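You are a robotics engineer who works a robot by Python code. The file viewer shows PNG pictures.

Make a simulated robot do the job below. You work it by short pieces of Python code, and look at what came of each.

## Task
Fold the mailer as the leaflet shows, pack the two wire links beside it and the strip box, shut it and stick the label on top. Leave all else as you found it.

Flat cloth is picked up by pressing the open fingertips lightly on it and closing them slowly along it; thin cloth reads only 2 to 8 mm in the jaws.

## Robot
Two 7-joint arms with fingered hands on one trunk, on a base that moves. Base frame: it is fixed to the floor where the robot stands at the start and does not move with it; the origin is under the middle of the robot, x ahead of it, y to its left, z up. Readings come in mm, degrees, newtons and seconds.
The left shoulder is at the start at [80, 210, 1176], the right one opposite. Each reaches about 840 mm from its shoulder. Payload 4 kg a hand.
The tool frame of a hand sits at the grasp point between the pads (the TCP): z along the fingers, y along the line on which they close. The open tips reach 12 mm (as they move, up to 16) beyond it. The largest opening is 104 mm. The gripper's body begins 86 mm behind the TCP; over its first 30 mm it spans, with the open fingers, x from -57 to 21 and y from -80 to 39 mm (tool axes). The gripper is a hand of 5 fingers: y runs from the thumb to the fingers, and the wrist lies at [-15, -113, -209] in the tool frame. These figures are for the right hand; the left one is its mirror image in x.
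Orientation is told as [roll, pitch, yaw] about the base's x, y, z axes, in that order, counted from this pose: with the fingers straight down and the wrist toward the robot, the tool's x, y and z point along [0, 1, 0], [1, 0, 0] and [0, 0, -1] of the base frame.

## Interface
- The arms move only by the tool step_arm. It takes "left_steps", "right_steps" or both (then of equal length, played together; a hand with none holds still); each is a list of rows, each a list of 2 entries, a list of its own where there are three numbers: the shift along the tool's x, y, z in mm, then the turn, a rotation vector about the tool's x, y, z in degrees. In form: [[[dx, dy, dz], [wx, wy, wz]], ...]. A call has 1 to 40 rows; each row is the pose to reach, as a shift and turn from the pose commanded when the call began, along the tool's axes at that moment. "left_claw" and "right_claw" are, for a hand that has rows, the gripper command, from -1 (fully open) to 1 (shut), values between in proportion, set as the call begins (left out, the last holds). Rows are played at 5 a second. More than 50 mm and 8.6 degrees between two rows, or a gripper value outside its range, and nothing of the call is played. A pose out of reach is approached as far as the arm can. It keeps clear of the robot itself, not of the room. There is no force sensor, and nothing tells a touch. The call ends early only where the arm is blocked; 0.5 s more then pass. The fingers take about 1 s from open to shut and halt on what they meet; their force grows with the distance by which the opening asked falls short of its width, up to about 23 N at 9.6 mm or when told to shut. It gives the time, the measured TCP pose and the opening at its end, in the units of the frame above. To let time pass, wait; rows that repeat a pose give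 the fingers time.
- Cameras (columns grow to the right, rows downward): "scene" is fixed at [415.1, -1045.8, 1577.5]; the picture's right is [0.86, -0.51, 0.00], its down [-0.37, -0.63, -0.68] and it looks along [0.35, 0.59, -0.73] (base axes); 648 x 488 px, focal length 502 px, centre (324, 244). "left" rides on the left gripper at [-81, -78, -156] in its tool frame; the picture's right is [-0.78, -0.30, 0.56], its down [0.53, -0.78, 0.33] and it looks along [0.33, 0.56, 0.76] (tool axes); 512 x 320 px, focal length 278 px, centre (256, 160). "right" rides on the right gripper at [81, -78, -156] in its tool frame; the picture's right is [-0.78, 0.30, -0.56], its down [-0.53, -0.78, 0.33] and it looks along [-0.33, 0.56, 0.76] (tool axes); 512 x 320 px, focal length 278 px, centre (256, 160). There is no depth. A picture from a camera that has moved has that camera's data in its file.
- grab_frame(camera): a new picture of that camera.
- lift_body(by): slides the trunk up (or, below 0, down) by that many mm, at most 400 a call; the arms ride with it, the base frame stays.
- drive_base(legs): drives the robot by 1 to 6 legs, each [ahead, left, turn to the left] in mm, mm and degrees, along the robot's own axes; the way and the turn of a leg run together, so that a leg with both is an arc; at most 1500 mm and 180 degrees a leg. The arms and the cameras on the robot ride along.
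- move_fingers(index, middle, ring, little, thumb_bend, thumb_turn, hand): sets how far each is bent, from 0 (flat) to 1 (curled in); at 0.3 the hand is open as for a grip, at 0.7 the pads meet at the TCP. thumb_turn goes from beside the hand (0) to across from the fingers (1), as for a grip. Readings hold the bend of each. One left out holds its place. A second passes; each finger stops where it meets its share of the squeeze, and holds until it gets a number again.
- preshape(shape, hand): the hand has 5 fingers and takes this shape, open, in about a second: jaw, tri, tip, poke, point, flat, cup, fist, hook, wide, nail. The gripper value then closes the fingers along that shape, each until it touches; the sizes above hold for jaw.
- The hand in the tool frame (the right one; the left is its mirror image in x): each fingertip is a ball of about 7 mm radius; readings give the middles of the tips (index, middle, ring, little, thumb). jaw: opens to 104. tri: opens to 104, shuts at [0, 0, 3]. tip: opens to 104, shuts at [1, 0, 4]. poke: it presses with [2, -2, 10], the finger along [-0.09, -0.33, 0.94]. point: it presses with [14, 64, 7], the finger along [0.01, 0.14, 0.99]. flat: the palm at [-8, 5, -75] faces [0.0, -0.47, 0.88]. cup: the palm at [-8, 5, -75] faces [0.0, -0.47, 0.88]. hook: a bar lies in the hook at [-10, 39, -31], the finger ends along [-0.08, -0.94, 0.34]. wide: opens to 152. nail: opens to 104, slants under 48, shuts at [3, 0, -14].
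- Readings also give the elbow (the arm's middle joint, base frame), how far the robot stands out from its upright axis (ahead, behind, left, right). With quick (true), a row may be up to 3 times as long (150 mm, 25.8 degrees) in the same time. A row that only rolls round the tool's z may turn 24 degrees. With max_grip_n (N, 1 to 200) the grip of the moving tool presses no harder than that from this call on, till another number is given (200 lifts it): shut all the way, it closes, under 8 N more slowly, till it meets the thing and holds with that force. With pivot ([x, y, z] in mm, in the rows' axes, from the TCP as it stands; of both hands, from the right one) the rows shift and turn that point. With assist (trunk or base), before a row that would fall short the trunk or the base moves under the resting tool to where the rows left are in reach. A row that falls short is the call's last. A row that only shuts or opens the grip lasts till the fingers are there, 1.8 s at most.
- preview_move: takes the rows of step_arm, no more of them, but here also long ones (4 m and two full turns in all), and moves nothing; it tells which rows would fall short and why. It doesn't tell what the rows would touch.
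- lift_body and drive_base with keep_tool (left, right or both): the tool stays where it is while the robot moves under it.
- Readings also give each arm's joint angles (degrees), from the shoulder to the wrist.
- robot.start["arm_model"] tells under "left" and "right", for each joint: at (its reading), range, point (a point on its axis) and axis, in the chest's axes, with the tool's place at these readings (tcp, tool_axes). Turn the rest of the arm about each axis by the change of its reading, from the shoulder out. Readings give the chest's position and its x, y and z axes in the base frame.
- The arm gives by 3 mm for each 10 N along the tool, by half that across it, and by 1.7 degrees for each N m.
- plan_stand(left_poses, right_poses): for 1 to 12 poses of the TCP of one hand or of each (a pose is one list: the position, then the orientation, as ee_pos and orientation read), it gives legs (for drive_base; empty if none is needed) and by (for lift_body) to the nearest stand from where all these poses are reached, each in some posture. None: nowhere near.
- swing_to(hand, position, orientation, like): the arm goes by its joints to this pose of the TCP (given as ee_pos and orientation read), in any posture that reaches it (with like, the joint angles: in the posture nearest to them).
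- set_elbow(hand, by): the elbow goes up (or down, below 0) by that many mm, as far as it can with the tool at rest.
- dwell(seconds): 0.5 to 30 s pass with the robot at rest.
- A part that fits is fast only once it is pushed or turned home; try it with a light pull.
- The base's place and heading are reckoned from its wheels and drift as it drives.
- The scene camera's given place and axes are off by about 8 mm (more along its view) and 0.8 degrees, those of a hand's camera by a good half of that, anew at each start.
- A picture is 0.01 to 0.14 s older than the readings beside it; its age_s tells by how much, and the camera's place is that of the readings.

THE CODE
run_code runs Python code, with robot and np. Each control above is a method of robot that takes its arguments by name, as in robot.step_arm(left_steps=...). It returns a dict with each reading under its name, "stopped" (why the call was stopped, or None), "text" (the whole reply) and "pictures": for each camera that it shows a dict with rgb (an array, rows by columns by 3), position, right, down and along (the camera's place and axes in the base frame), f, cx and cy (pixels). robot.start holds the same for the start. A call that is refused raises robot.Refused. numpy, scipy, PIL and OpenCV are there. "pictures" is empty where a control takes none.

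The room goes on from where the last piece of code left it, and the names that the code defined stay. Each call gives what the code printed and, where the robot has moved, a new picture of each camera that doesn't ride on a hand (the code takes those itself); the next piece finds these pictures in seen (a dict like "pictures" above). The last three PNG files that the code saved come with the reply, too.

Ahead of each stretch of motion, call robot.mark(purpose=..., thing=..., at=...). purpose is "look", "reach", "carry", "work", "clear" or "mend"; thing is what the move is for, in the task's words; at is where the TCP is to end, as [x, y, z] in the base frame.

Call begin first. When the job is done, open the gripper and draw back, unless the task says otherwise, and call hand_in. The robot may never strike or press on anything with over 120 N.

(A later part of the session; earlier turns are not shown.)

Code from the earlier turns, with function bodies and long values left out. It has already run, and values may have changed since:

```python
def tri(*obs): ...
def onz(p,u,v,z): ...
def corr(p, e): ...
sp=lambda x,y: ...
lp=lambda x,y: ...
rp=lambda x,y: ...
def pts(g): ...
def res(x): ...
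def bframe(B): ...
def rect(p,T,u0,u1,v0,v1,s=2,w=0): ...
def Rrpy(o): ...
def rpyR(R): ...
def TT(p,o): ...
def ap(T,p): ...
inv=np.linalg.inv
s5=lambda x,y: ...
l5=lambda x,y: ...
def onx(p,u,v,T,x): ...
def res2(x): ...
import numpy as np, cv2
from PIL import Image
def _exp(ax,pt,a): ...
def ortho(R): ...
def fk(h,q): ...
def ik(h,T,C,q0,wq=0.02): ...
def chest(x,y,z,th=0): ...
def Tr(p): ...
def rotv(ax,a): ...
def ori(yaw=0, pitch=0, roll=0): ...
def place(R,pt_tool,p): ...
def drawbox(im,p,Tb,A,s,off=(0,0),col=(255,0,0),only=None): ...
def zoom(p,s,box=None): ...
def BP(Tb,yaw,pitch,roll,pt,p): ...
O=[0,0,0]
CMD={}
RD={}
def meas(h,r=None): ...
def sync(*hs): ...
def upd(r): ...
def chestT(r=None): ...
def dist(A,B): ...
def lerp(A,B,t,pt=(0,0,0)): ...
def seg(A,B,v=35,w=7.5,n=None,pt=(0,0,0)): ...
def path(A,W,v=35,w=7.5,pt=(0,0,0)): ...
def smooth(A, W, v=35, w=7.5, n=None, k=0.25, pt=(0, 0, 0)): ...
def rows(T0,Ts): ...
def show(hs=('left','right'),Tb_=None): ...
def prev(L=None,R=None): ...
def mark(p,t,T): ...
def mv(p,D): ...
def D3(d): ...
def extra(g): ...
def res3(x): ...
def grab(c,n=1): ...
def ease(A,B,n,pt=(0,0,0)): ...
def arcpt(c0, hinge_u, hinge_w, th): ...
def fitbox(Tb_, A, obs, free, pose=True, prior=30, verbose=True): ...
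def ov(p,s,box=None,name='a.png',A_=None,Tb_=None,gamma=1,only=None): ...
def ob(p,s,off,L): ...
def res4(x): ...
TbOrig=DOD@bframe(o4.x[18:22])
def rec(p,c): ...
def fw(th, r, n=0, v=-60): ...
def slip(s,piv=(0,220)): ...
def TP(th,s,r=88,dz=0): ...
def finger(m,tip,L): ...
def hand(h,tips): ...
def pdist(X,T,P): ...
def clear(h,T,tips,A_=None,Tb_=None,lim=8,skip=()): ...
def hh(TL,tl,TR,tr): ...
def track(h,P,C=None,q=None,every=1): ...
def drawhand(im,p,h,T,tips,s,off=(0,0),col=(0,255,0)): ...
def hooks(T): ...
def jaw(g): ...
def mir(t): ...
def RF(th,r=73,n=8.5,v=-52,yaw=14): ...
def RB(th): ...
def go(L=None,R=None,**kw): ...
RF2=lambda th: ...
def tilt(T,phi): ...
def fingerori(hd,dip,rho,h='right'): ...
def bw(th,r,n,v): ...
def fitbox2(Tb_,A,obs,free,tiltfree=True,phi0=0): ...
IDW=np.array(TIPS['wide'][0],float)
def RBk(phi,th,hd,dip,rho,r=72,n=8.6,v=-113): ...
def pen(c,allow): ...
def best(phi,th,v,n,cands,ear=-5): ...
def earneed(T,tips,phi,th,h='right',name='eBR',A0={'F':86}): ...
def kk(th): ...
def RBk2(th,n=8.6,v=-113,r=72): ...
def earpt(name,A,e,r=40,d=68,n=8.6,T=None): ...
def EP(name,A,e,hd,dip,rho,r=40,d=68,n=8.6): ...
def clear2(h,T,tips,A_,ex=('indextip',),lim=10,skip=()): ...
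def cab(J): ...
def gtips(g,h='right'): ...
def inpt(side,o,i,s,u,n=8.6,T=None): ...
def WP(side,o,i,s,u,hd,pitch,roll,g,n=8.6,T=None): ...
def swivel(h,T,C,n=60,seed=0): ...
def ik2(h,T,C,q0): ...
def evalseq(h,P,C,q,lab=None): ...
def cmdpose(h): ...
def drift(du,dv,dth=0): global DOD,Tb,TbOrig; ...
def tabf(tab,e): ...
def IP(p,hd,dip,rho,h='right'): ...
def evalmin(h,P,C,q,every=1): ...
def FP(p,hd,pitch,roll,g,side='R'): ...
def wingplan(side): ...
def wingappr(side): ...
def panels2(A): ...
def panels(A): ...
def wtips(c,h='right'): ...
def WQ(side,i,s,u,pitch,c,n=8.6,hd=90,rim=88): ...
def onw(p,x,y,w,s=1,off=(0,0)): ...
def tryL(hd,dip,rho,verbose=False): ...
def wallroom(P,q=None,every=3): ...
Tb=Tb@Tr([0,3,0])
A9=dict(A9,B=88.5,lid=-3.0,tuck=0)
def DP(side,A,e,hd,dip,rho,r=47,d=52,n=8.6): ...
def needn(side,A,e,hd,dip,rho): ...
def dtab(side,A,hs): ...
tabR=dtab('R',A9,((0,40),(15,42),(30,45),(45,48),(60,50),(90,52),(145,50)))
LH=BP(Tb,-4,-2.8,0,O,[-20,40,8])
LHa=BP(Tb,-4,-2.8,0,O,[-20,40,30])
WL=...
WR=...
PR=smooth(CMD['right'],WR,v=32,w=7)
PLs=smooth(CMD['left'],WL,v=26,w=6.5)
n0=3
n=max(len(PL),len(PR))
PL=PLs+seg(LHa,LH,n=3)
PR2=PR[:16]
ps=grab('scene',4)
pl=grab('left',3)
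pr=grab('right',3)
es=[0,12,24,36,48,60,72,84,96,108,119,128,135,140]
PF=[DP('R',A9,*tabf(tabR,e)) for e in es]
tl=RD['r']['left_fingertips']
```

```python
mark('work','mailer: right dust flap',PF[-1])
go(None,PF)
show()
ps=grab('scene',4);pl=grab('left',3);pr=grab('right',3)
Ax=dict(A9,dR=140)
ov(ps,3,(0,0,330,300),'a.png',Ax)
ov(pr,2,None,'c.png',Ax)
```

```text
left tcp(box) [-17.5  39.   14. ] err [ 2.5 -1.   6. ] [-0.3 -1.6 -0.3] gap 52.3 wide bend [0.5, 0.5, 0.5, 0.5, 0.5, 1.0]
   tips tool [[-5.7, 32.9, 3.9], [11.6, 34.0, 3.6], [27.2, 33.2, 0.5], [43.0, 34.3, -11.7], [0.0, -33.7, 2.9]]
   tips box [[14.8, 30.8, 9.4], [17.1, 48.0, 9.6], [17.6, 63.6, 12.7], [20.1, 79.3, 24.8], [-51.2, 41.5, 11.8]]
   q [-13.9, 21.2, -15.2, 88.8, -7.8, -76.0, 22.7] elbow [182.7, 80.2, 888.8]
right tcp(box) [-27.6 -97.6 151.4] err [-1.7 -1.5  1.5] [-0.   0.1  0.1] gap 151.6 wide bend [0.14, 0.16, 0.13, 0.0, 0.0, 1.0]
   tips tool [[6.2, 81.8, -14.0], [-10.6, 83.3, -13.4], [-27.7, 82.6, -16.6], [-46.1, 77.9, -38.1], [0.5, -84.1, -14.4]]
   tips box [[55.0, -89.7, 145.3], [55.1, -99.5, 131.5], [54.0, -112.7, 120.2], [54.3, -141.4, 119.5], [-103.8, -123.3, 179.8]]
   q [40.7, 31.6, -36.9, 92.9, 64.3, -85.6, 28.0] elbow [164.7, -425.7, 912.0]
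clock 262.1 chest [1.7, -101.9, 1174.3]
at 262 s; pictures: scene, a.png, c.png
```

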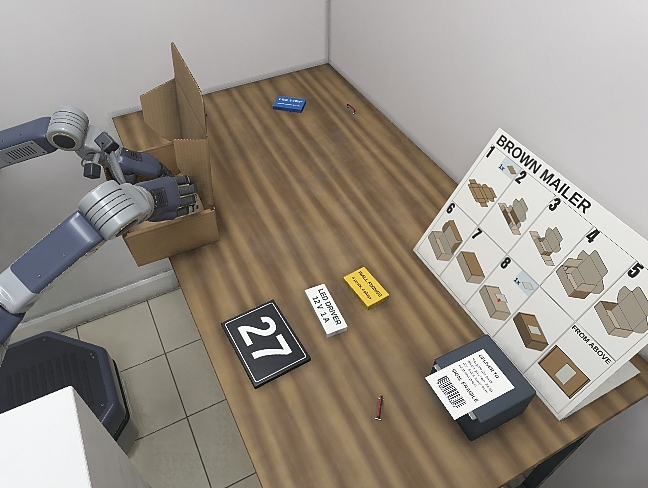

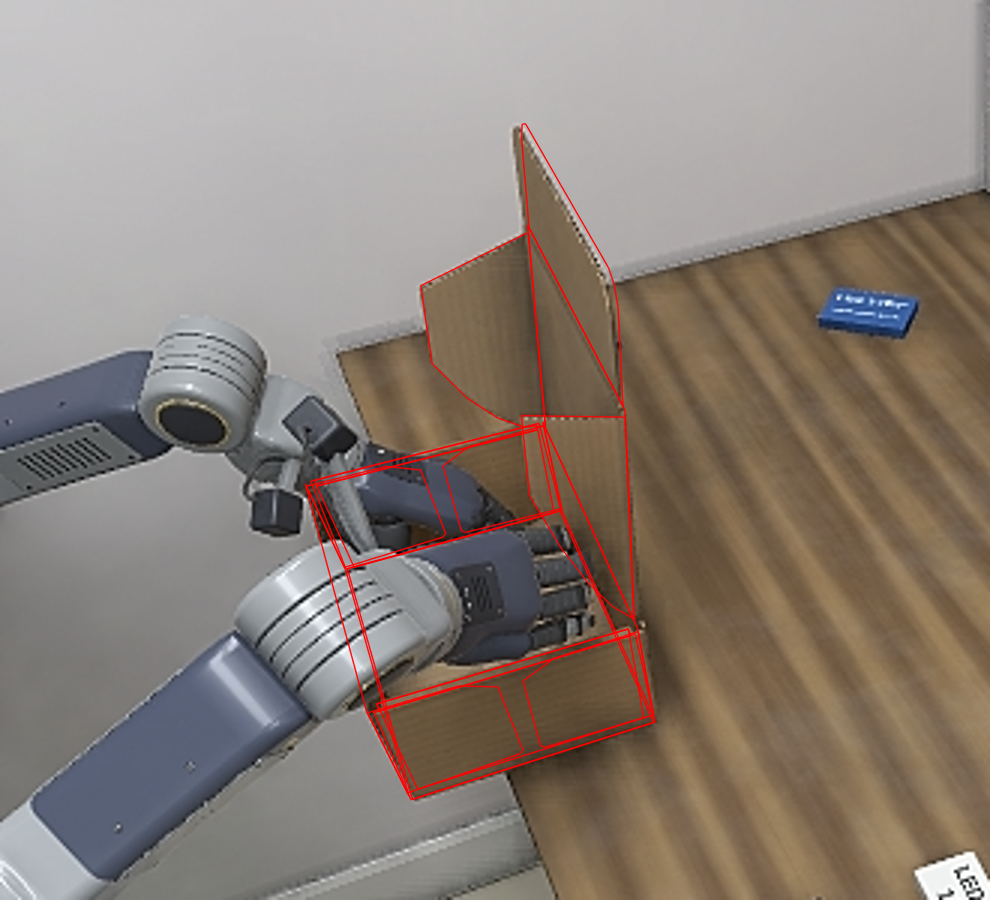

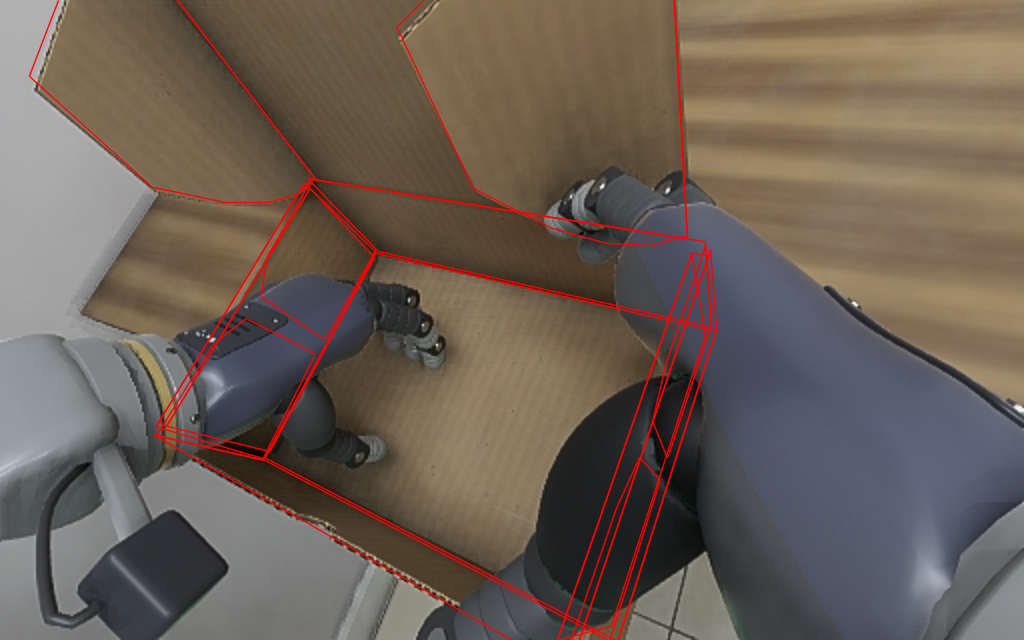

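```python
A10=dict(A9,dL=95,dR=96)
print(RD['r']['text'][:1500])
cP=0.8
def push(T,s,du=0): return BP(T,-s*20,48,0,O,[-86.5-1.4-du,s*88,40])
for h,s in(('left',1),('right',-1)):
    for du in(20,24,28,32):
        print(h,du,clear(h,push(Tb,s,du),wtips(cP,h),A10,lim=25))
TbN=TbOrig@chest(5,-62,0,0)
print(hh(push(Tb,1,28),wtips(cP,'left'),push(Tb,-1,28),wtips(cP)))
for h,s in(('left',1),('right',-1)):
    print(clear(h,push(TbN,s,28),wtips(cP,h),A10,TbN,lim=25))
    evalmin(h,seg(CMD[h],push(Tb,s,45))+seg(push(Tb,s,45),push(TbN,s,28)),chestT(),np.array(RD['r'][h+'_joint angles']),3)
```

```text
clock: 262.1
left_ee_pos: [514.8, -106.1, 794.0]
left_orientation: [-0.2, 1.2, -10.0]
left_finger_gap: 52.3
left_shape: wide
left_bend: [0.5, 0.5, 0.5, 0.5, 0.5, 1.0]
left_fingertips: [[-5.7, 32.9, 3.9], [11.6, 34.0, 3.6], [27.2, 33.2, 0.5], [43.0, 34.3, -11.7], [0.0, -33.7, 2.9]]
left_joint angles: [-13.9, 21.2, -15.2, 88.8, -7.8, -76.0, 22.7]
left_elbow: [182.7, 80.2, 888.8]
right_ee_pos: [491.2, -241.0, 931.4]
right_orientation: [53.2, 13.5, 4.9]
right_finger_gap: 151.6
right_shape: wide
right_bend: [0.14, 0.16, 0.13, 0.0, 0.0, 1.0]
right_fingertips: [[6.2, 81.8, -14.0], [-10.6, 83.3, -13.4], [-27.7, 82.6, -16.6], [-46.1, 77.9, -38.1], [0.5, -84.1, -14.4]]
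right_joint angles: [40.7, 31.6, -36.9, 92.9, 64.3, -85.6, 28.0]
right_elbow: [164.7, -425.7, 912.0]
right joints allow a turn about the tool's z of: [140.0, -110.0]
trunk travel left (down, up): [-551.0, 289.0]
robot x, y, heading: [-0.3, -101.8, -3.3]
stands out: [597.0, 270.0, 287.0, 371.0]
chest position: [1.7, -101.9, 1174.3]
chest axes: [[0.9986, -0.0537, 0.0001], [0.0537, 0.9986, 0.0009], [-0.0002, -0.0009, 1.0]]
left 20 {'F': ('ring', -9.0), 'eFL': ('little', -5.7), 'oL': ('littletip', -1.4), 'rL': ('little', 6.0), 'iL': ('littletip', -0.5)}
left 24 {'F': ('ringtip', -5.7), 'eFL': ('littletip', -2.7), 'oL': ('littletip', 1.4), 'rL': ('little', 9.2), 'iL': ('littletip', 3.5)}
left 28 {'F': ('ringtip', -1.7), 'eFL': ('littletip', 0.9), 'oL': ('littletip', 4.8), 'rL': ('little', 12.6), 'iL': ('littletip', 7.5)}
left 32 {'F': ('ringtip', 2.3), 'eFL': ('littletip', 4.7), 'oL': ('littletip', 8.4), 'rL': ('little', 16.2), 'iL': ('littletip', 11.5)}
right 20 {'F': ('ring', -9.0), 'eFR': ('little', -5.7), 'oR': ('littletip', -1.4), 'rR': ('little', 6.0), 'iR': ('littletip', -0.5)}
right 24 {'F': ('ringtip', -5.7), 'eFR': ('littletip', -2.7), 'oR': ('littletip', 1.4), 'rR': ('little', 9.2), 'iR': ('littletip', 3.5)}
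right 28 {'F': ('ringtip', -1.7), 'eFR': ('littletip', 0.9), 'oR': ('littletip', 4.8), 'rR': ('little', 12.6), 'iR': ('littletip', 7.5)}
right 32 {'F': ('ringtip', 2.3), 'eFR': ('littletip', 4.7), 'oR': ('littletip', 8.4), 'rR': ('little', 16.2), 'iR': ('littletip', 11.5)}
(95, 'cam', 'cam')
{'F': ('ringtip', -1.7), 'eFL': ('littletip', 0.9), 'oL': ('littletip', 4.8), 'rL': ('little', 12.6), 'iL': ('littletip', 7.5), 'table': ('thumbtip', 17.1)}
   0 e 0 [-13.  14. -15.  95.  -9. -70.  21.] elb [145.  95. 879.] wr [379. -55. 994.] room 159
   3 e 0 [-11. -10. -12. 109. -11. -41.  12.] elb [ 25. 126. 882.] wr [288.  -0. 953.] room 136
   6 e 0 [-23. -28.   2. 110.  -4.  -3.   6.] elb [-53. 175. 920.] wr [220.  52. 897.] room 91
   9 e 0 [-30. -20.   8. 101.  -4.   3.   7.] elb [-11. 167. 898.] wr [261.  41. 876.] room 97
   12 e 0 [-51.  -1.  31.  87.  46.  -2. -46.] elb [ 71. 115. 875.] wr [349.  -0. 876.] room 144
   14 e 0 [-28.  12.  11.  74.  68.  -3. -70.] elb [126.  79. 877.] wr [407. -27. 876.] room 176
{'F': ('ringtip', -1.7), 'eFR': ('littletip', 0.9), 'oR': ('littletip', 4.8), 'rR': ('little', 12.6), 'iR': ('littletip', 7.5), 'table': ('thumbtip', 17.1)}
   0 e 0 [ 43.  27. -38.  98.  59. -83.  24.] elb [ 144. -410.  900.] wr [ 398. -410. 1061.] room 139
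   3 e 0 [ 48.   5. -41. 113.  42. -73.   3.] elb [  64. -330.  874.] wr [ 319. -372. 1028.] room 203
   6 e 0 [ 45. -22. -31. 119.  41. -54. -35.] elb [ -25. -225.  903.] wr [ 246. -334.  975.] room 232
   9 e 0 [ 38. -39. -20. 113.  79. -37. -94.] elb [ -90. -188.  952.] wr [ 184. -302.  903.] room 263
   12 e 0 [  44.  -28.  -25.  104.   86.  -37. -103.] elb [ -45. -206.  918.] wr [ 229. -320.  876.] room 245
   15 e 0 [ 43.  -5. -33.  90.  84. -29. -89.] elb [  31. -291.  877.] wr [ 323. -362.  876.] room 207
   17 e 0 [ 39.  10. -34.  78.  92. -25. -89.] elb [  88. -347.  876.] wr [ 386. -389.  876.] room 185
at 262 s; pictures: none, as the robot has not moved
```

```python
cP=0.33
def push(T,s,du=0,w=48): return BP(T,-s*24,8,0,O,[-86.5-1.4-du,s*88,w])
for h,s in(('left',1),('right',-1)):
    for du in(54,58,62,66):
        print(h,du,clear(h,push(Tb,s,du),wtips(cP,h),A10,lim=15))
print(hh(push(Tb,1,60),wtips(cP,'left'),push(Tb,-1,60),wtips(cP)))
WL=[BP(Tb,-5,-2,0,O,[-20,44,60]),BP(Tb,-9,0,0,O,[-32,55,124]),BP(Tb,-18,5,0,O,[-150,84,128]),push(Tb,1,76,70),push(Tb,1,68)]
WR=[DP('R',A9,*tabf(tabR,115)),DP('R',A9,*tabf(tabR,88)),IP([5,-146,150],48,38,-18),lerp(IP([5,-146,150],48,38,-18),push(Tb,-1,70,128),0.5),push(Tb,-1,70,128),push(Tb,-1,76,70),push(Tb,-1,68)]
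WR[3][:3,3]=ap(Tb,[-105,-125,150])
PR=smooth(CMD['right'],WR,v=28,w=7)
PL=smooth(CMD['left'],WL,v=28,w=7)
print(len(PL),len(PR))
n0=3
PL=[CMD['left']]*n0+smooth(CMD['left'],WL,v=28,w=7,n=len(PR)-n0)
for i in range(max(len(PL),len(PR))):
    TL=PL[min(i,len(PL)-1)];TR=PR[min(i,len(PR)-1)]
    tl=wtips(cP,'left');tr=wtips(-1 if i<5 else -0.4 if i<7 else cP)
    print(i,ap(inv(Tb),TL[:3,3]).round(0),clear('left',TL,tl,A10,lim=10),'|',ap(inv(Tb),TR[:3,3]).round(0),clear('right',TR,tr,A10,lim=10),hh(TL,tl,TR,tr))
for h,s,P in(('left',1,PL),('right',-1,PR)):
    evalmin(h,P+seg(P[-1],push(TbN,s,60)),chestT(),np.array(RD['r'][h+'_joint angles']),4)
prev(PL+seg(PL[-1],push(TbN,1,60)),PR+seg(PR[-1],push(TbN,-1,60)))
```

```text
left 54 {'F': ('little', -5.7), 'eFL': ('little', 5.9), 'oL': ('little', 10.3), 'rL': ('little', 6.4), 'iL': ('little', 6.3)}
left 58 {'F': ('little', -1.7), 'eFL': ('little', 7.7), 'oL': ('little', 12.5), 'rL': ('little', 9.6), 'iL': ('little', 9.4)}
left 62 {'F': ('little', 2.3), 'eFL': ('little', 10.2), 'oL': ('little', 15.0), 'rL': ('little', 13.1), 'iL': ('little', 12.7)}
left 66 {'F': ('little', 6.3), 'eFL': ('little', 12.8)}
right 54 {'F': ('little', -5.7), 'eFR': ('little', 5.9), 'oR': ('little', 10.3), 'rR': ('little', 6.4), 'iR': ('little', 6.3)}
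right 58 {'F': ('little', -1.7), 'eFR': ('little', 7.7), 'oR': ('little', 12.5), 'rR': ('little', 9.6), 'iR': ('little', 9.4)}
right 62 {'F': ('little', 2.3), 'eFR': ('little', 10.2), 'oR': ('little', 15.0), 'rR': ('little', 13.1), 'iR': ('little', 12.7)}
right 66 {'F': ('little', 6.3), 'eFR': ('little', 12.8)}
(62, 'cam', 'cam')
11 14
0 [-20.  40.   8.] {'base': ('indextip', -7.7), 'table': ('indextip', -4.9)} | [ -36. -121.  151.] {'dR': ('index', -8.3)} (71, 'cam', 'thumbtip')
1 [-20.  40.   8.] {'base': ('indextip', -7.7), 'table': ('indextip', -4.9)} | [ -47. -143.  154.] {'dR': ('indextip', 8.9)} (92, 'cam', 'thumbtip')
2 [-20.  40.   8.] {'base': ('indextip', -7.7), 'table': ('indextip', -4.9)} | [ -72. -146.  160.] {} (99, 'cam', 'thumbtip')
3 [-20.  42.  35.] {} | [ -85. -142.  158.] {} (107, 'cam', 'thumb')
4 [-22.  45.  62.] {} | [ -92. -136.  156.] {} (113, 'cam', 'thumb')
5 [-25.  49.  89.] {} | [ -99. -131.  153.] {} (108, 'cam', 'cam')
6 [-37.  55. 112.] {} | [-107. -124.  149.] {} (89, 'cam', 'cam')
7 [-61.  62. 122.] {} | [-117. -117.  145.] {} (75, 'cam', 'cam')
8 [-87.  68. 126.] {} | [-127. -109.  141.] {} (63, 'cam', 'cam')
9 [-113.   75.  126.] {} | [-139. -101.  136.] {} (54, 'cam', 'cam')
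10 [-139.   81.  119.] {} | [-151.  -93.  124.] {} (49, 'cam', 'cam')
11 [-156.   86.  101.] {} | [-161.  -88.  101.] {} (52, 'cam', 'cam')
12 [-161.   88.   74.] {} | [-162.  -88.   74.] {} (59, 'cam', 'cam')
13 [-156.   88.   48.] {'F': ('little', 8.3)} | [-156.  -88.   48.] {'F': ('little', 8.3)} (62, 'cam', 'cam')
   0 e 0 [-14.  22. -15.  87.  -7. -77.  23.] elb [182.  82. 889.] wr [ 413.  -73. 1003.] room 170
   4 e 0 [-14.  25. -15.  94.  -6. -85.  20.] elb [198.  78. 895.] wr [ 410.  -64. 1055.] room 173
   8 e 0 [-10.  19. -15. 116.  -1. -96.   9.] elb [170.  91. 885.] wr [ 338.  -16. 1110.] room 162
   12 e 0 [ -6. -10. -11. 129.   5. -75.  -9.] elb [ 24. 120. 882.] wr [ 261.   38. 1047.] room 142
   16 e 0 [ -8.   7. -12. 108.   6. -70.  -5.] elb [109. 105. 875.] wr [ 351.    0. 1019.] room 151
   20 e 0 [-12.  29. -12.  80.   6. -64.  -0.] elb [217.  75. 903.] wr [ 463.  -53. 1019.] room 175
   0 e 0 [ 44.  32. -36.  92.  67. -89.  25.] elb [ 159. -429.  912.] wr [ 415. -448. 1068.] room 120
   4 e 0 [ 51.  26. -40. 112.  55. -97.  25.] elb [ 128. -418.  899.] wr [ 345. -420. 1107.] room 131
   8 e 0 [ 51.  16. -53. 128.  31. -96.  11.] elb [  97. -382.  883.] wr [ 285. -336. 1113.] room 167
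   12 e 0 [ 40. -22. -46. 132.   1. -74. -24.] elb [ -33. -239.  902.] wr [ 229. -277. 1046.] room 287
   16 e 0 [ 42.   3. -46. 113.  15. -72. -16.] elb [  61. -328.  874.] wr [ 325. -317. 1019.] room 221
   20 e 0 [ 35.  30. -41.  86.  31. -65. -15.] elb [ 168. -408.  907.] wr [ 444. -371. 1019.] room 141
left every row is in reach
left fingertips at the last pose, as now bent (base frame): [[608.0, -151.0, 828.0], [617.0, -137.0, 829.0], [623.0, -122.0, 832.0], [631.0, -108.0, 845.0], [552.0, -115.0, 820.0]]
right every row is in reach
right fingertips at the last pose, as now bent (base frame): [[643.0, -272.0, 854.0], [650.0, -288.0, 853.0], [656.0, -305.0, 857.0], [655.0, -324.0, 877.0], [492.0, -337.0, 832.0]]
at 262 s; pictures: scene
```

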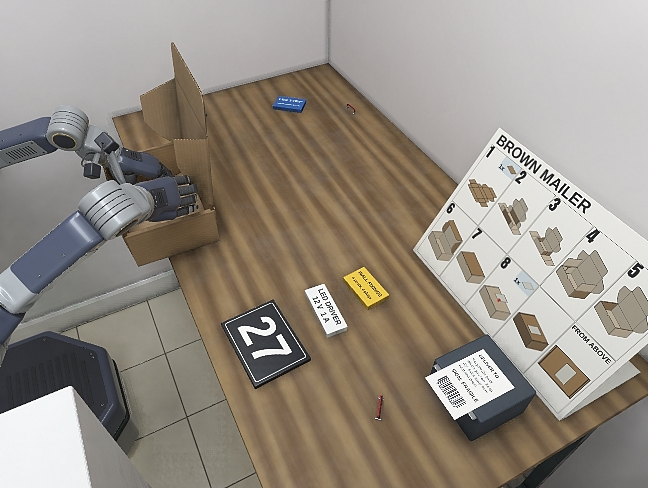

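```python
PRel=[DP('R',A9,*tabf(tabR,e)) for e in (126,110,94,78)]
mark('clear','mailer: right dust flap',PRel[-1])
go(None,PRel)
ps=grab('scene',4);pl=grab('left',3);pr=grab('right',3)
ov(ps,4,(90,30,260,280),'a.png',A10)
ov(pr,2,None,'c.png',A10)
```

```text
at 263 s; pictures: scene, a.png, c.png
```

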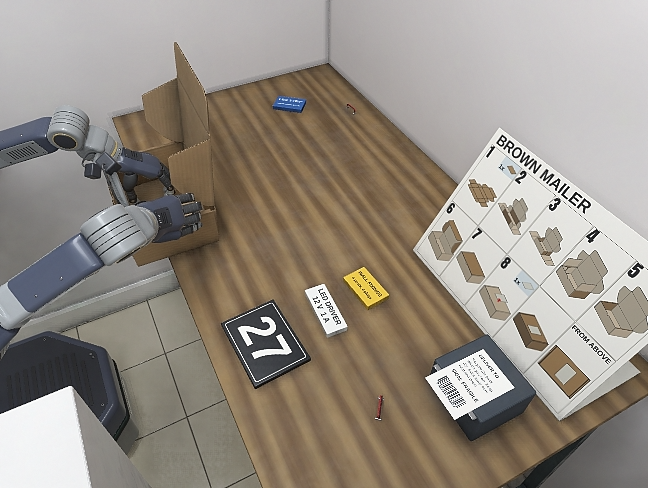

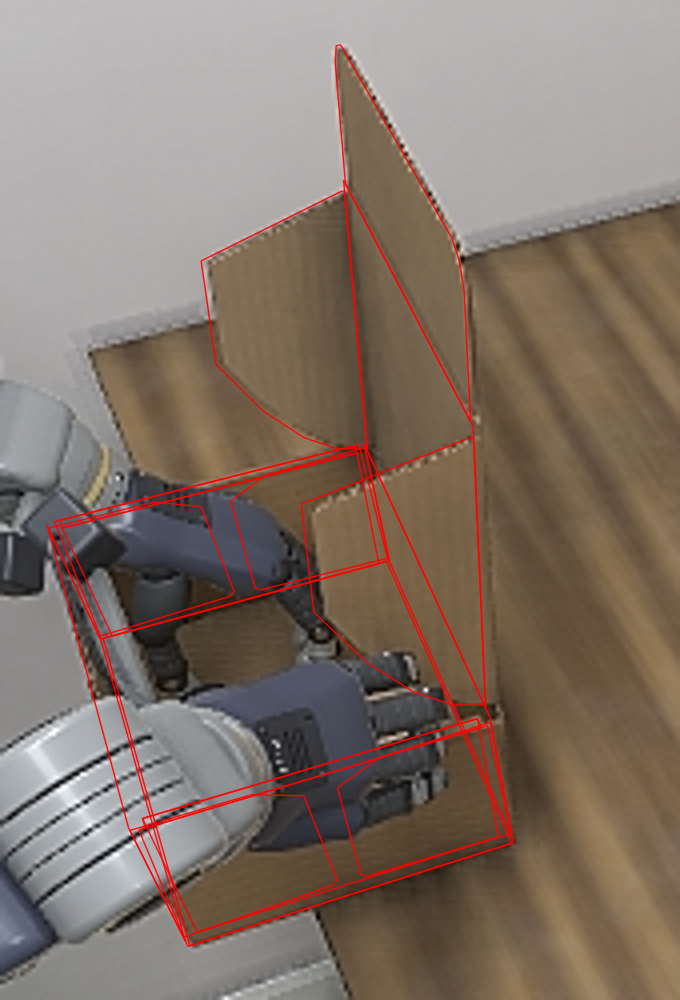

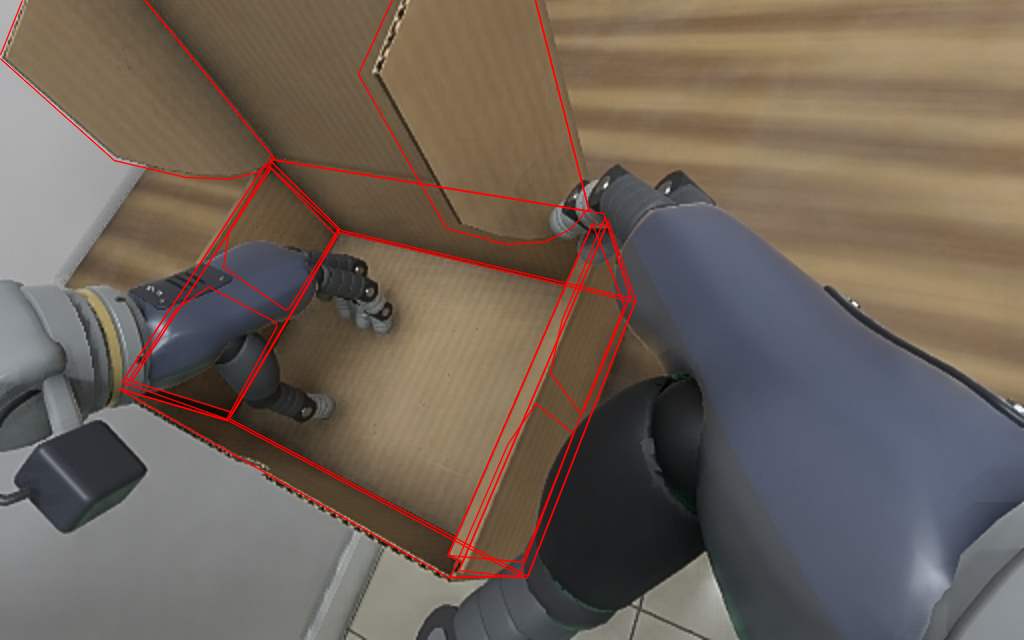

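```python
obs=[(pr,'dR',(310,-201),376/2,72/2),(pr,'dR',(248,-201),463/2,224/2),(pr,'dL',(310,201),4/2,60/2),(pr,'dL',(248,201),115/2,159/2),
 (pr,'B',(175,122),275/2,159/2),(pr,'base',(86.5,124),338/2,233/2)]
T_,A_=fitbox(Tb,A10,obs,['dR','dL','lid'])
T_,A_=fitbox(Tb,A10,obs,['dR','dL','lid'],pose=False)
for nm,uv,px in(('dR',(310,-201),(376,72)),('dR',(248,-201),(463,224))):
    print(nm,ap(panels(A_)[nm][0],[*uv,0]).round(1))
print(ap(inv(Tb),tri((pr,376/2,72/2),(ps,90+313/4,30+512/4))[0] if isinstance(tri((pr,376/2,72/2),(ps,90+313/4,30+512/4)),tuple) else tri((pr,376/2,72/2),(ps,90+313/4,30+512/4))))
```

```text
shift [2.91 3.9  0.8 ] {'dR': 89.5, 'dL': 98.3, 'lid': -5.2} res [ 0.3 -0.4 -0.5  0.5 -1.2 -0.2  1.2  0.9 -1.4 -0.4  2.3 -0.6]
shift [0. 0. 0.] {'dR': 91.2, 'dL': 96.5, 'lid': -6.4} res [ 0.4 -0.  -0.9  3.2 -1.  -2.5  0.8  0.1  0.6  0.7  4.1  0.5]
dR [  30.6 -120.4  235.9]
dR [  22.1 -120.4  174.4]
[  33.84 -116.06  232.1 ]
at 263 s; pictures: none, as the robot has not moved
```

```python
A10.update(dR=92,dL=96)
def push(T,s,du=0,w=32): return BP(T,-s*24,8,0,O,[-86.5-1.4-du,s*88,w])
for du in(56,60,64): print(du,clear('left',push(Tb,1,du),wtips(cP,'left'),A10,lim=15))
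WL=[BP(Tb,-5,-2,0,O,[-20,44,60]),BP(Tb,-9,0,0,O,[-32,55,126]),BP(Tb,-18,5,0,O,[-150,84,130]),push(Tb,1,78,70),push(Tb,1,68)]
WR=[IP([5,-146,150],48,38,-18),lerp(IP([5,-146,150],48,38,-18),push(Tb,-1,70,128),0.5),push(Tb,-1,70,128),push(Tb,-1,78,70),push(Tb,-1,68)]
WR[1][:3,3]=ap(Tb,[-105,-128,150])
PR=smooth(CMD['right'],WR,v=28,w=7,n=13)
PL=smooth(CMD['left'],WL,v=28,w=7,n=13)
print(len(PL),len(PR))
for i in range(max(len(PL),len(PR))):
    TL=PL[min(i,len(PL)-1)];TR=PR[min(i,len(PR)-1)]
    tl=wtips(cP,'left');tr=wtips(-1 if i<2 else -0.4 if i<4 else cP)
    print(i,ap(inv(Tb),TL[:3,3]).round(0),clear('left',TL,tl,A10,lim=10),'|',ap(inv(Tb),TR[:3,3]).round(0),clear('right',TR,tr,A10,lim=10),hh(TL,tl,TR,tr))
```

```text
56 {'F': ('little', -3.0), 'eFL': ('little', 6.3), 'oL': ('little', 11.2), 'rL': ('little', 9.4), 'iL': ('little', 8.7)}
60 {'F': ('little', 1.0), 'eFL': ('little', 9.1), 'oL': ('little', 13.7), 'rL': ('little', 13.1), 'iL': ('little', 11.8)}
64 {'F': ('little', 5.0), 'eFL': ('little', 11.9)}
13 13
0 [-20.  42.  33.] {} | [ -61. -150.  158.] {} (105, 'cam', 'thumbtip')
1 [-21.  44.  57.] {} | [ -81. -145.  159.] {} (116, 'cam', 'thumb')
2 [-24.  48.  81.] {} | [ -89. -140.  157.] {} (120, 'cam', 'thumb')
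3 [-30.  52. 104.] {} | [ -96. -135.  154.] {} (115, 'cam', 'cam')
4 [-47.  58. 119.] {} | [-103. -129.  151.] {} (99, 'cam', 'cam')
5 [-70.  64. 126.] {} | [-112. -122.  147.] {} (87, 'cam', 'cam')
6 [-94.  70. 128.] {} | [-123. -115.  143.] {} (75, 'cam', 'cam')
7 [-117.   76.  127.] {} | [-134. -106.  138.] {} (65, 'cam', 'cam')
8 [-140.   82.  121.] {} | [-146.  -97.  130.] {} (58, 'cam', 'cam')
9 [-157.   86.  104.] {} | [-159.  -89.  112.] {} (53, 'cam', 'cam')
10 [-162.   87.   80.] {} | [-163.  -88.   85.] {} (58, 'cam', 'cam')
11 [-162.   88.   56.] {} | [-162.  -88.   58.] {} (61, 'cam', 'cam')
12 [-156.   88.   32.] {'F': ('little', 9.0)} | [-156.  -88.   32.] {'F': ('little', 9.0)} (62, 'cam', 'cam')
at 263 s; pictures: none, as the robot has not moved
```

```python
mark('reach','mailer',PL[-1])
go(PL,PR,rc=cP)
def ssteps(n): 
    t=np.arange(1,n+1)/n;return 0.5*t+0.5*(3*t*t-2*t**3)
Bs=[lerp(Tb,TbN,t) for t in ssteps(11)]
PL2=[push(Tb,1,59)]+[push(B,1,59) for B in Bs];PR2=[push(Tb,-1,59)]+[push(B,-1,59) for B in Bs]
mark('carry','mailer',PL2[-1])
go(PL2,PR2)
Tb_prev=Tb;Tb=TbN.copy()
show()
ps=grab('scene',4);pl=grab('left',3);pr=grab('right',3)
ov(ps,2,None,'a.png',A10)
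ov(pl,2,None,'b.png',A10)
ov(pr,2,None,'c.png',A10)
```

```text
left tcp(box) [-147.1   89.1   32.6] err [-0.2  1.1  0.6] [ 0.3  0.1 -0.3] gap 51.0 wide bend [0.5, 0.5, 0.51, 0.5, 0.5, 1.0]
   tips tool [[-6.2, 32.6, 4.0], [11.6, 32.3, 4.2], [27.2, 33.2, 0.5], [43.0, 34.3, -11.7], [0.0, -33.7, 2.9]]
   tips box [[-119.7, 70.0, 33.0], [-112.6, 86.3, 32.9], [-105.9, 100.4, 36.7], [-99.9, 114.9, 49.0], [-177.2, 102.7, 25.2]]
   q [-10.6, 27.6, -13.0, 79.5, 6.7, -61.4, -0.8] elbow [209.6, 82.2, 901.5]
right tcp(box) [-146.3  -88.2   32. ] err [ 0.6 -0.2  0. ] [ 0.   0.2 -0.2] gap 50.9 wide bend [0.5, 0.5, 0.5, 0.5, 0.51, 1.0]
   tips tool [[6.1, 32.1, 4.0], [-10.5, 32.7, 4.1], [-27.7, 34.0, 0.3], [-41.7, 34.8, -12.3], [0.2, -33.4, 2.9]]
   tips box [[-119.2, -69.6, 32.4], [-111.9, -84.5, 32.4], [-104.2, -100.0, 36.3], [-99.4, -113.2, 48.8], [-176.3, -101.3, 24.6]]
   q [34.0, 27.6, -40.3, 85.3, 30.4, -62.9, -16.7] elbow [162.5, -400.2, 901.5]
clock 270.1 chest [3.5, -102.2, 1176.3]
at 270 s; pictures: scene, a.png, b.png, c.png
```

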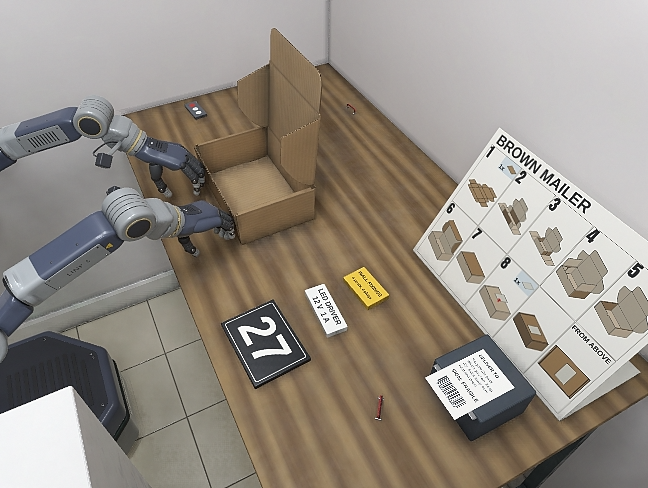

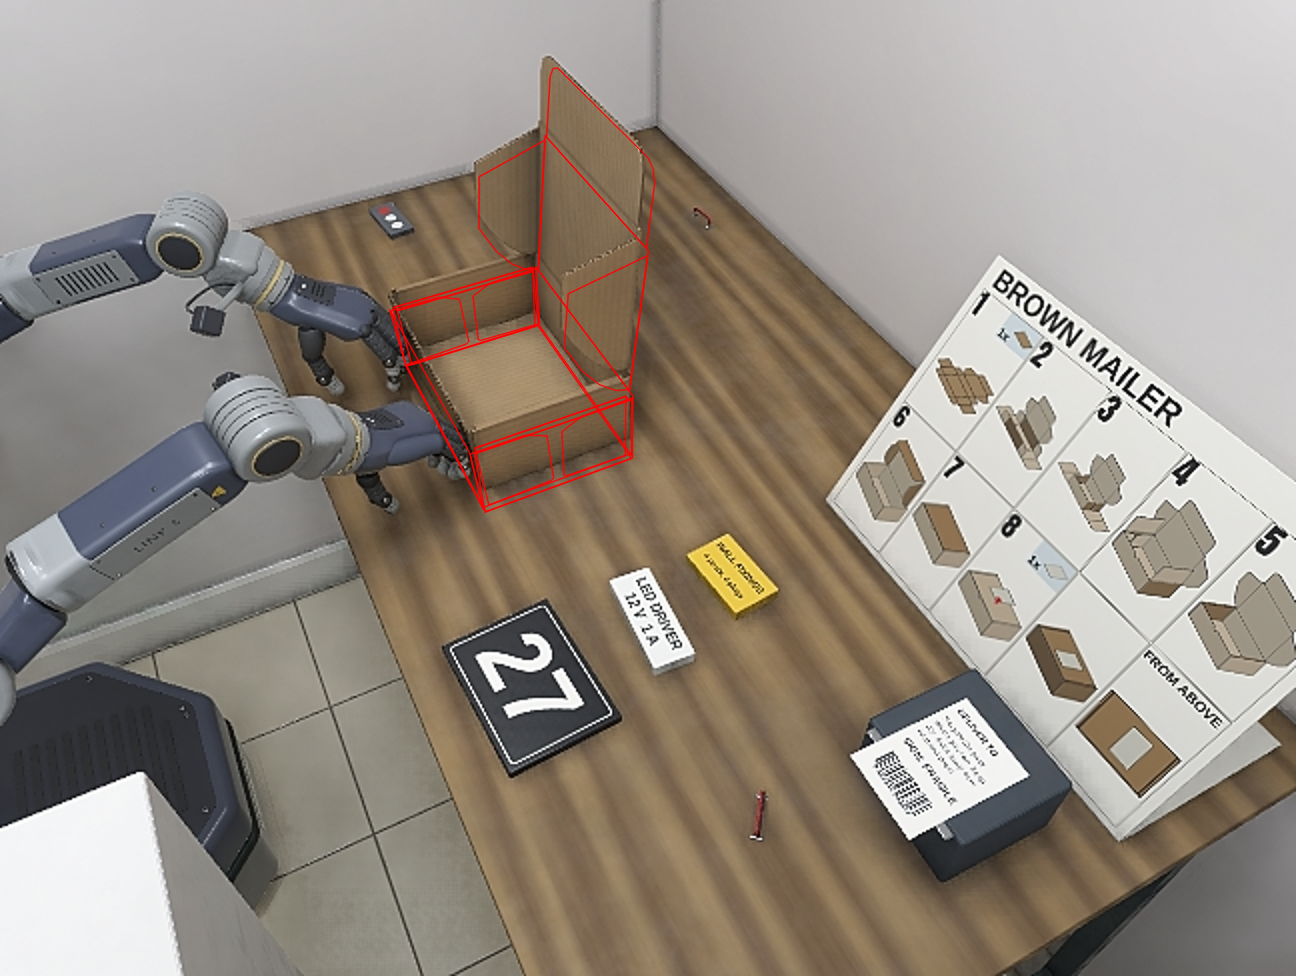

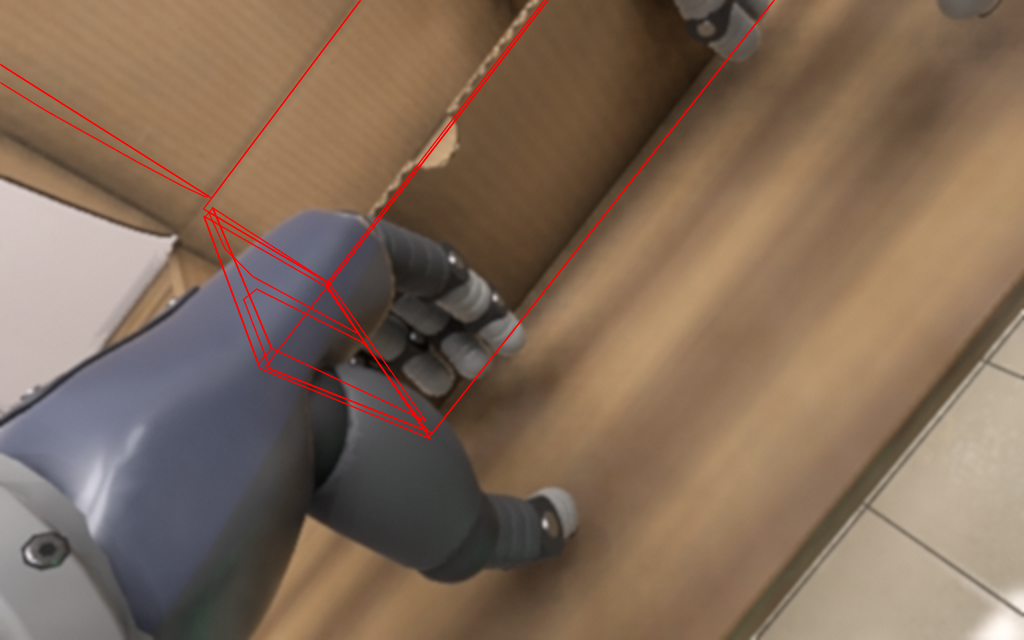

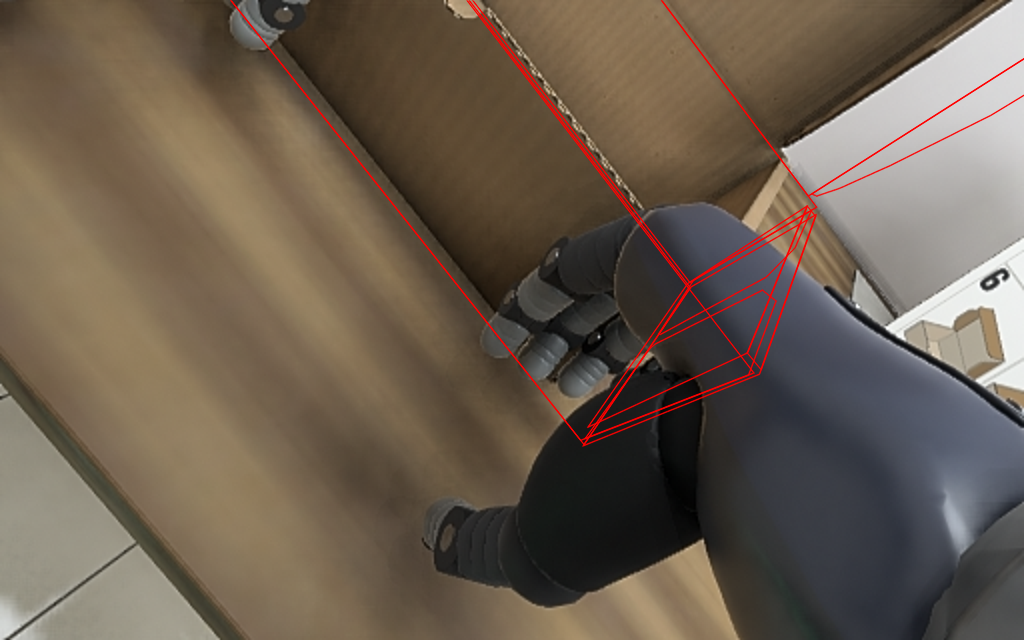

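```python
obs=[(ps,'base',(-86.5,-133),487/2,487/2),(ps,'base',(86.5,-133),630/2,438/2),(ps,'F',(-174,-130),476/2,430/2),(ps,'F',(-174,130),393/2,292/2),
(pl,'B',(175,122),180/2,236/2),(pr,'B',(175,-122),783/2,150/2),(pl,'F',(-174,11),412/2,166/2),(pl,'F',(-174,-11),451/2,112/2)]
Tb,A_=fitbox(Tb,A10,obs,[])
print(ap(inv(TbOrig),Tb[:3,3]))
ps8=grab('scene',10)
ov(ps8,3,(170,10,360,270),'a.png',A10)
im=np.hstack([zoom(ps8,14,(336,92,366,124)),zoom(ps8,14,(364,391,394,423))]);Image.fromarray(im).save('b.png')
ov(ps8,7,(415,325,545,450),'c.png')
```

```text
shift [ 9.98 30.37  0.29] {} res [-0.9  1.4 -1.1  0.  -3.4  0.3 -1.6  0.7 -0.4 -0.8 -2.  -0.6 -1.1 -3.9 -1.8 -1.6]
[ 14.98 -31.63   0.  ]
at 270 s; pictures: a.png, b.png, c.png
```

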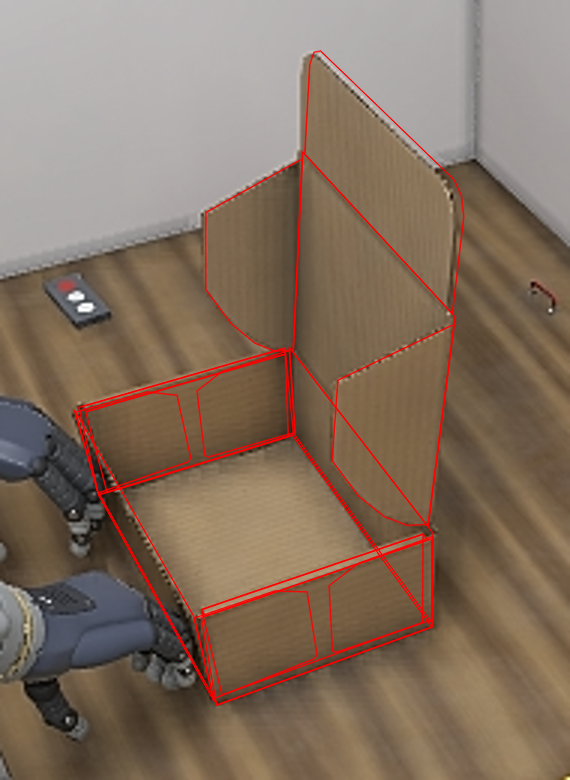

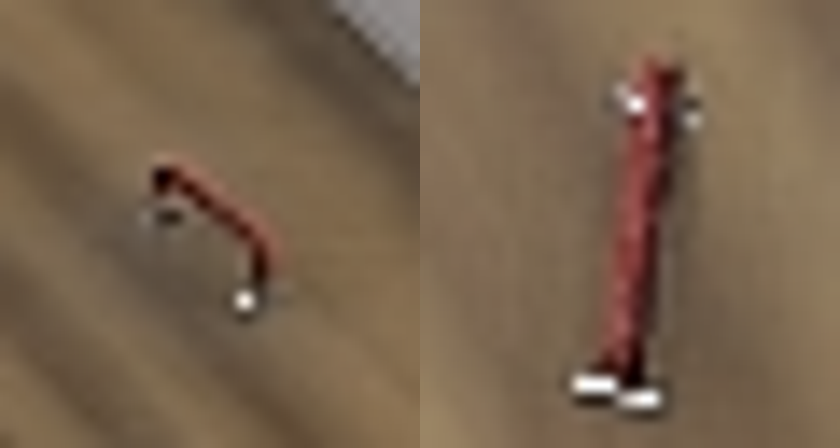

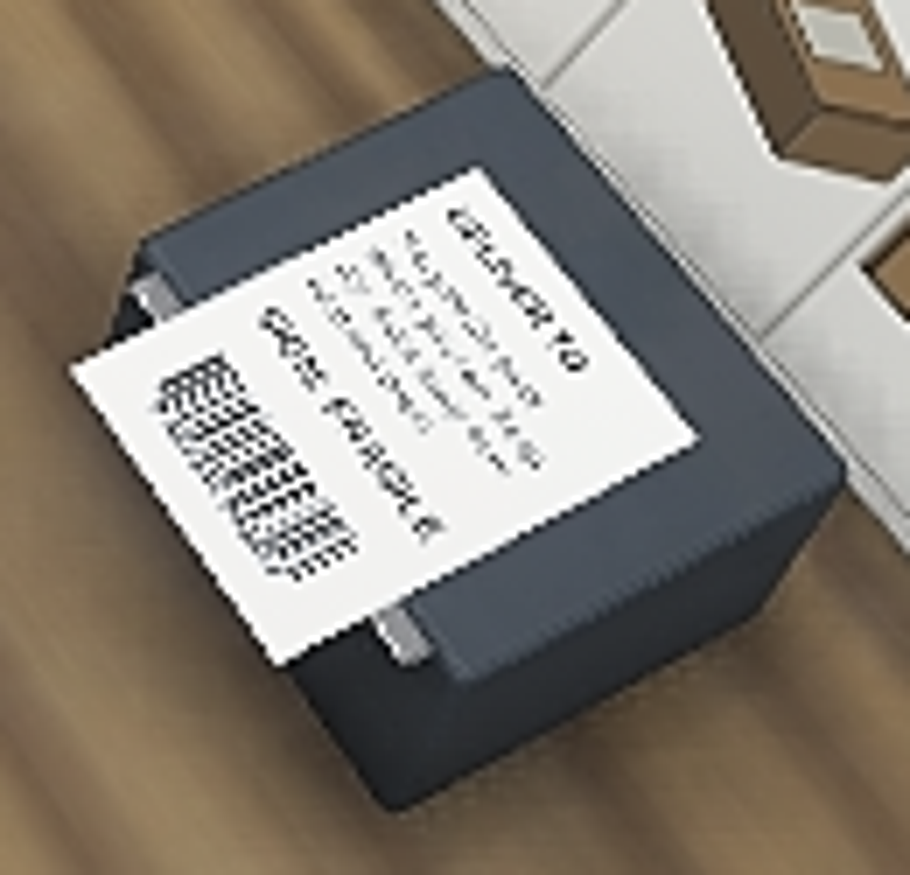

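```python
def ont(p,x,y,w): return ap(inv(TbOrig),onz(p,x,y,780+w))
C=np.array([ont(ps8,x/2,y/2,16) for x,y in[(555,192),(612,197),(607,218),(546,212)]]);print(C.round(0),C.mean(0))
print([round(np.linalg.norm(C[i]-C[i-1])) for i in range(4)],np.degrees(np.arctan2(*(C[1]-C[0]+C[2]-C[3])[[1,0]])),np.degrees(np.arctan2(*(C[0]-C[3]+C[1]-C[2])[[1,0]])))
print('far feet',ont(ps8,336+165/14,92+215/14,1).round(0),ont(ps8,336+245/14,92+298/14,1).round(0))
for w in(15,20,25): print(w,ont(ps8,336+162/14,92+172/14,w).round(0),ont(ps8,336+265/14,92+250/14,w).round(0))
f1=ont(ps8,364+(658-420)/14,391+108/14,1);f2=ont(ps8,364+(618-420)/14,391+391/14,1);print('near feet',f1.round(0),f2.round(0),np.linalg.norm(f1-f2),np.degrees(np.arctan2(*(f1-f2)[[1,0]])))
for w in(15,20,25): print(w,ont(ps8,364+(662-420)/14,391+70/14,w).round(0))
print('printer bottom',[ont(ps8,415+x/7,325+y/7,0).round(0) for x,y in[(393,810),(760,612),(112,335)]])
for w in(60,70,80,90,100): print(w,'top',[ont(ps8,415+x/7,325+y/7,w).round(0)[:2].tolist() for x,y in[(462,682),(843,470),(505,70),(143,245)]],'label',[ont(ps8,415+x/7,325+y/7,w).round(0)[:2].tolist() for x,y in[(70,368),(280,667),(698,440),(477,167)]])
print(ap(inv(TbOrig),chestT()[:3,3]))
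```

```text
[[230. 329.  16.]
 [298. 279.  16.]
 [268. 232.  16.]
 [197. 286.  16.]] [248.42 281.4   16.  ]
[54, 85, 55, 89] -36.716500686162156 54.63272165526851
far feet [396. 203.   1.] [395. 169.   1.]
15 [392. 198.  15.] [396. 164.  15.]
20 [388. 191.  20.] [392. 157.  20.]
25 [383. 184.  25.] [388. 150.  25.]
near feet [  10. -603.    1.] [ -13. -630.    1.] 35.9402427384687 50.74222527980721
15 [   8. -604.   15.]
20 [   6. -606.   20.]
25 [   5. -608.   25.]
printer bottom [array([ 100., -729.,    0.]), array([ 208., -731.,    0.]), array([ 113., -602.,    0.])]
60 top [[105.0, -726.0], [213.0, -727.0], [214.0, -609.0], [106.0, -608.0]] label [[72.0, -626.0], [72.0, -705.0], [189.0, -706.0], [190.0, -627.0]]
70 top [[100.0, -728.0], [207.0, -729.0], [208.0, -613.0], [101.0, -612.0]] label [[68.0, -630.0], [67.0, -708.0], [183.0, -709.0], [184.0, -631.0]]
80 top [[95.0, -731.0], [201.0, -731.0], [202.0, -617.0], [97.0, -615.0]] label [[64.0, -633.0], [63.0, -711.0], [177.0, -711.0], [178.0, -635.0]]
90 top [[90.0, -733.0], [194.0, -734.0], [195.0, -621.0], [92.0, -619.0]] label [[59.0, -637.0], [59.0, -713.0], [171.0, -714.0], [172.0, -638.0]]
100 top [[85.0, -735.0], [188.0, -736.0], [189.0, -624.0], [87.0, -623.0]] label [[55.0, -641.0], [54.0, -716.0], [165.0, -716.0], [166.0, -642.0]]
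[-721.94   20.5   396.3 ]
at 270 s; pictures: none, as the robot has not moved
```

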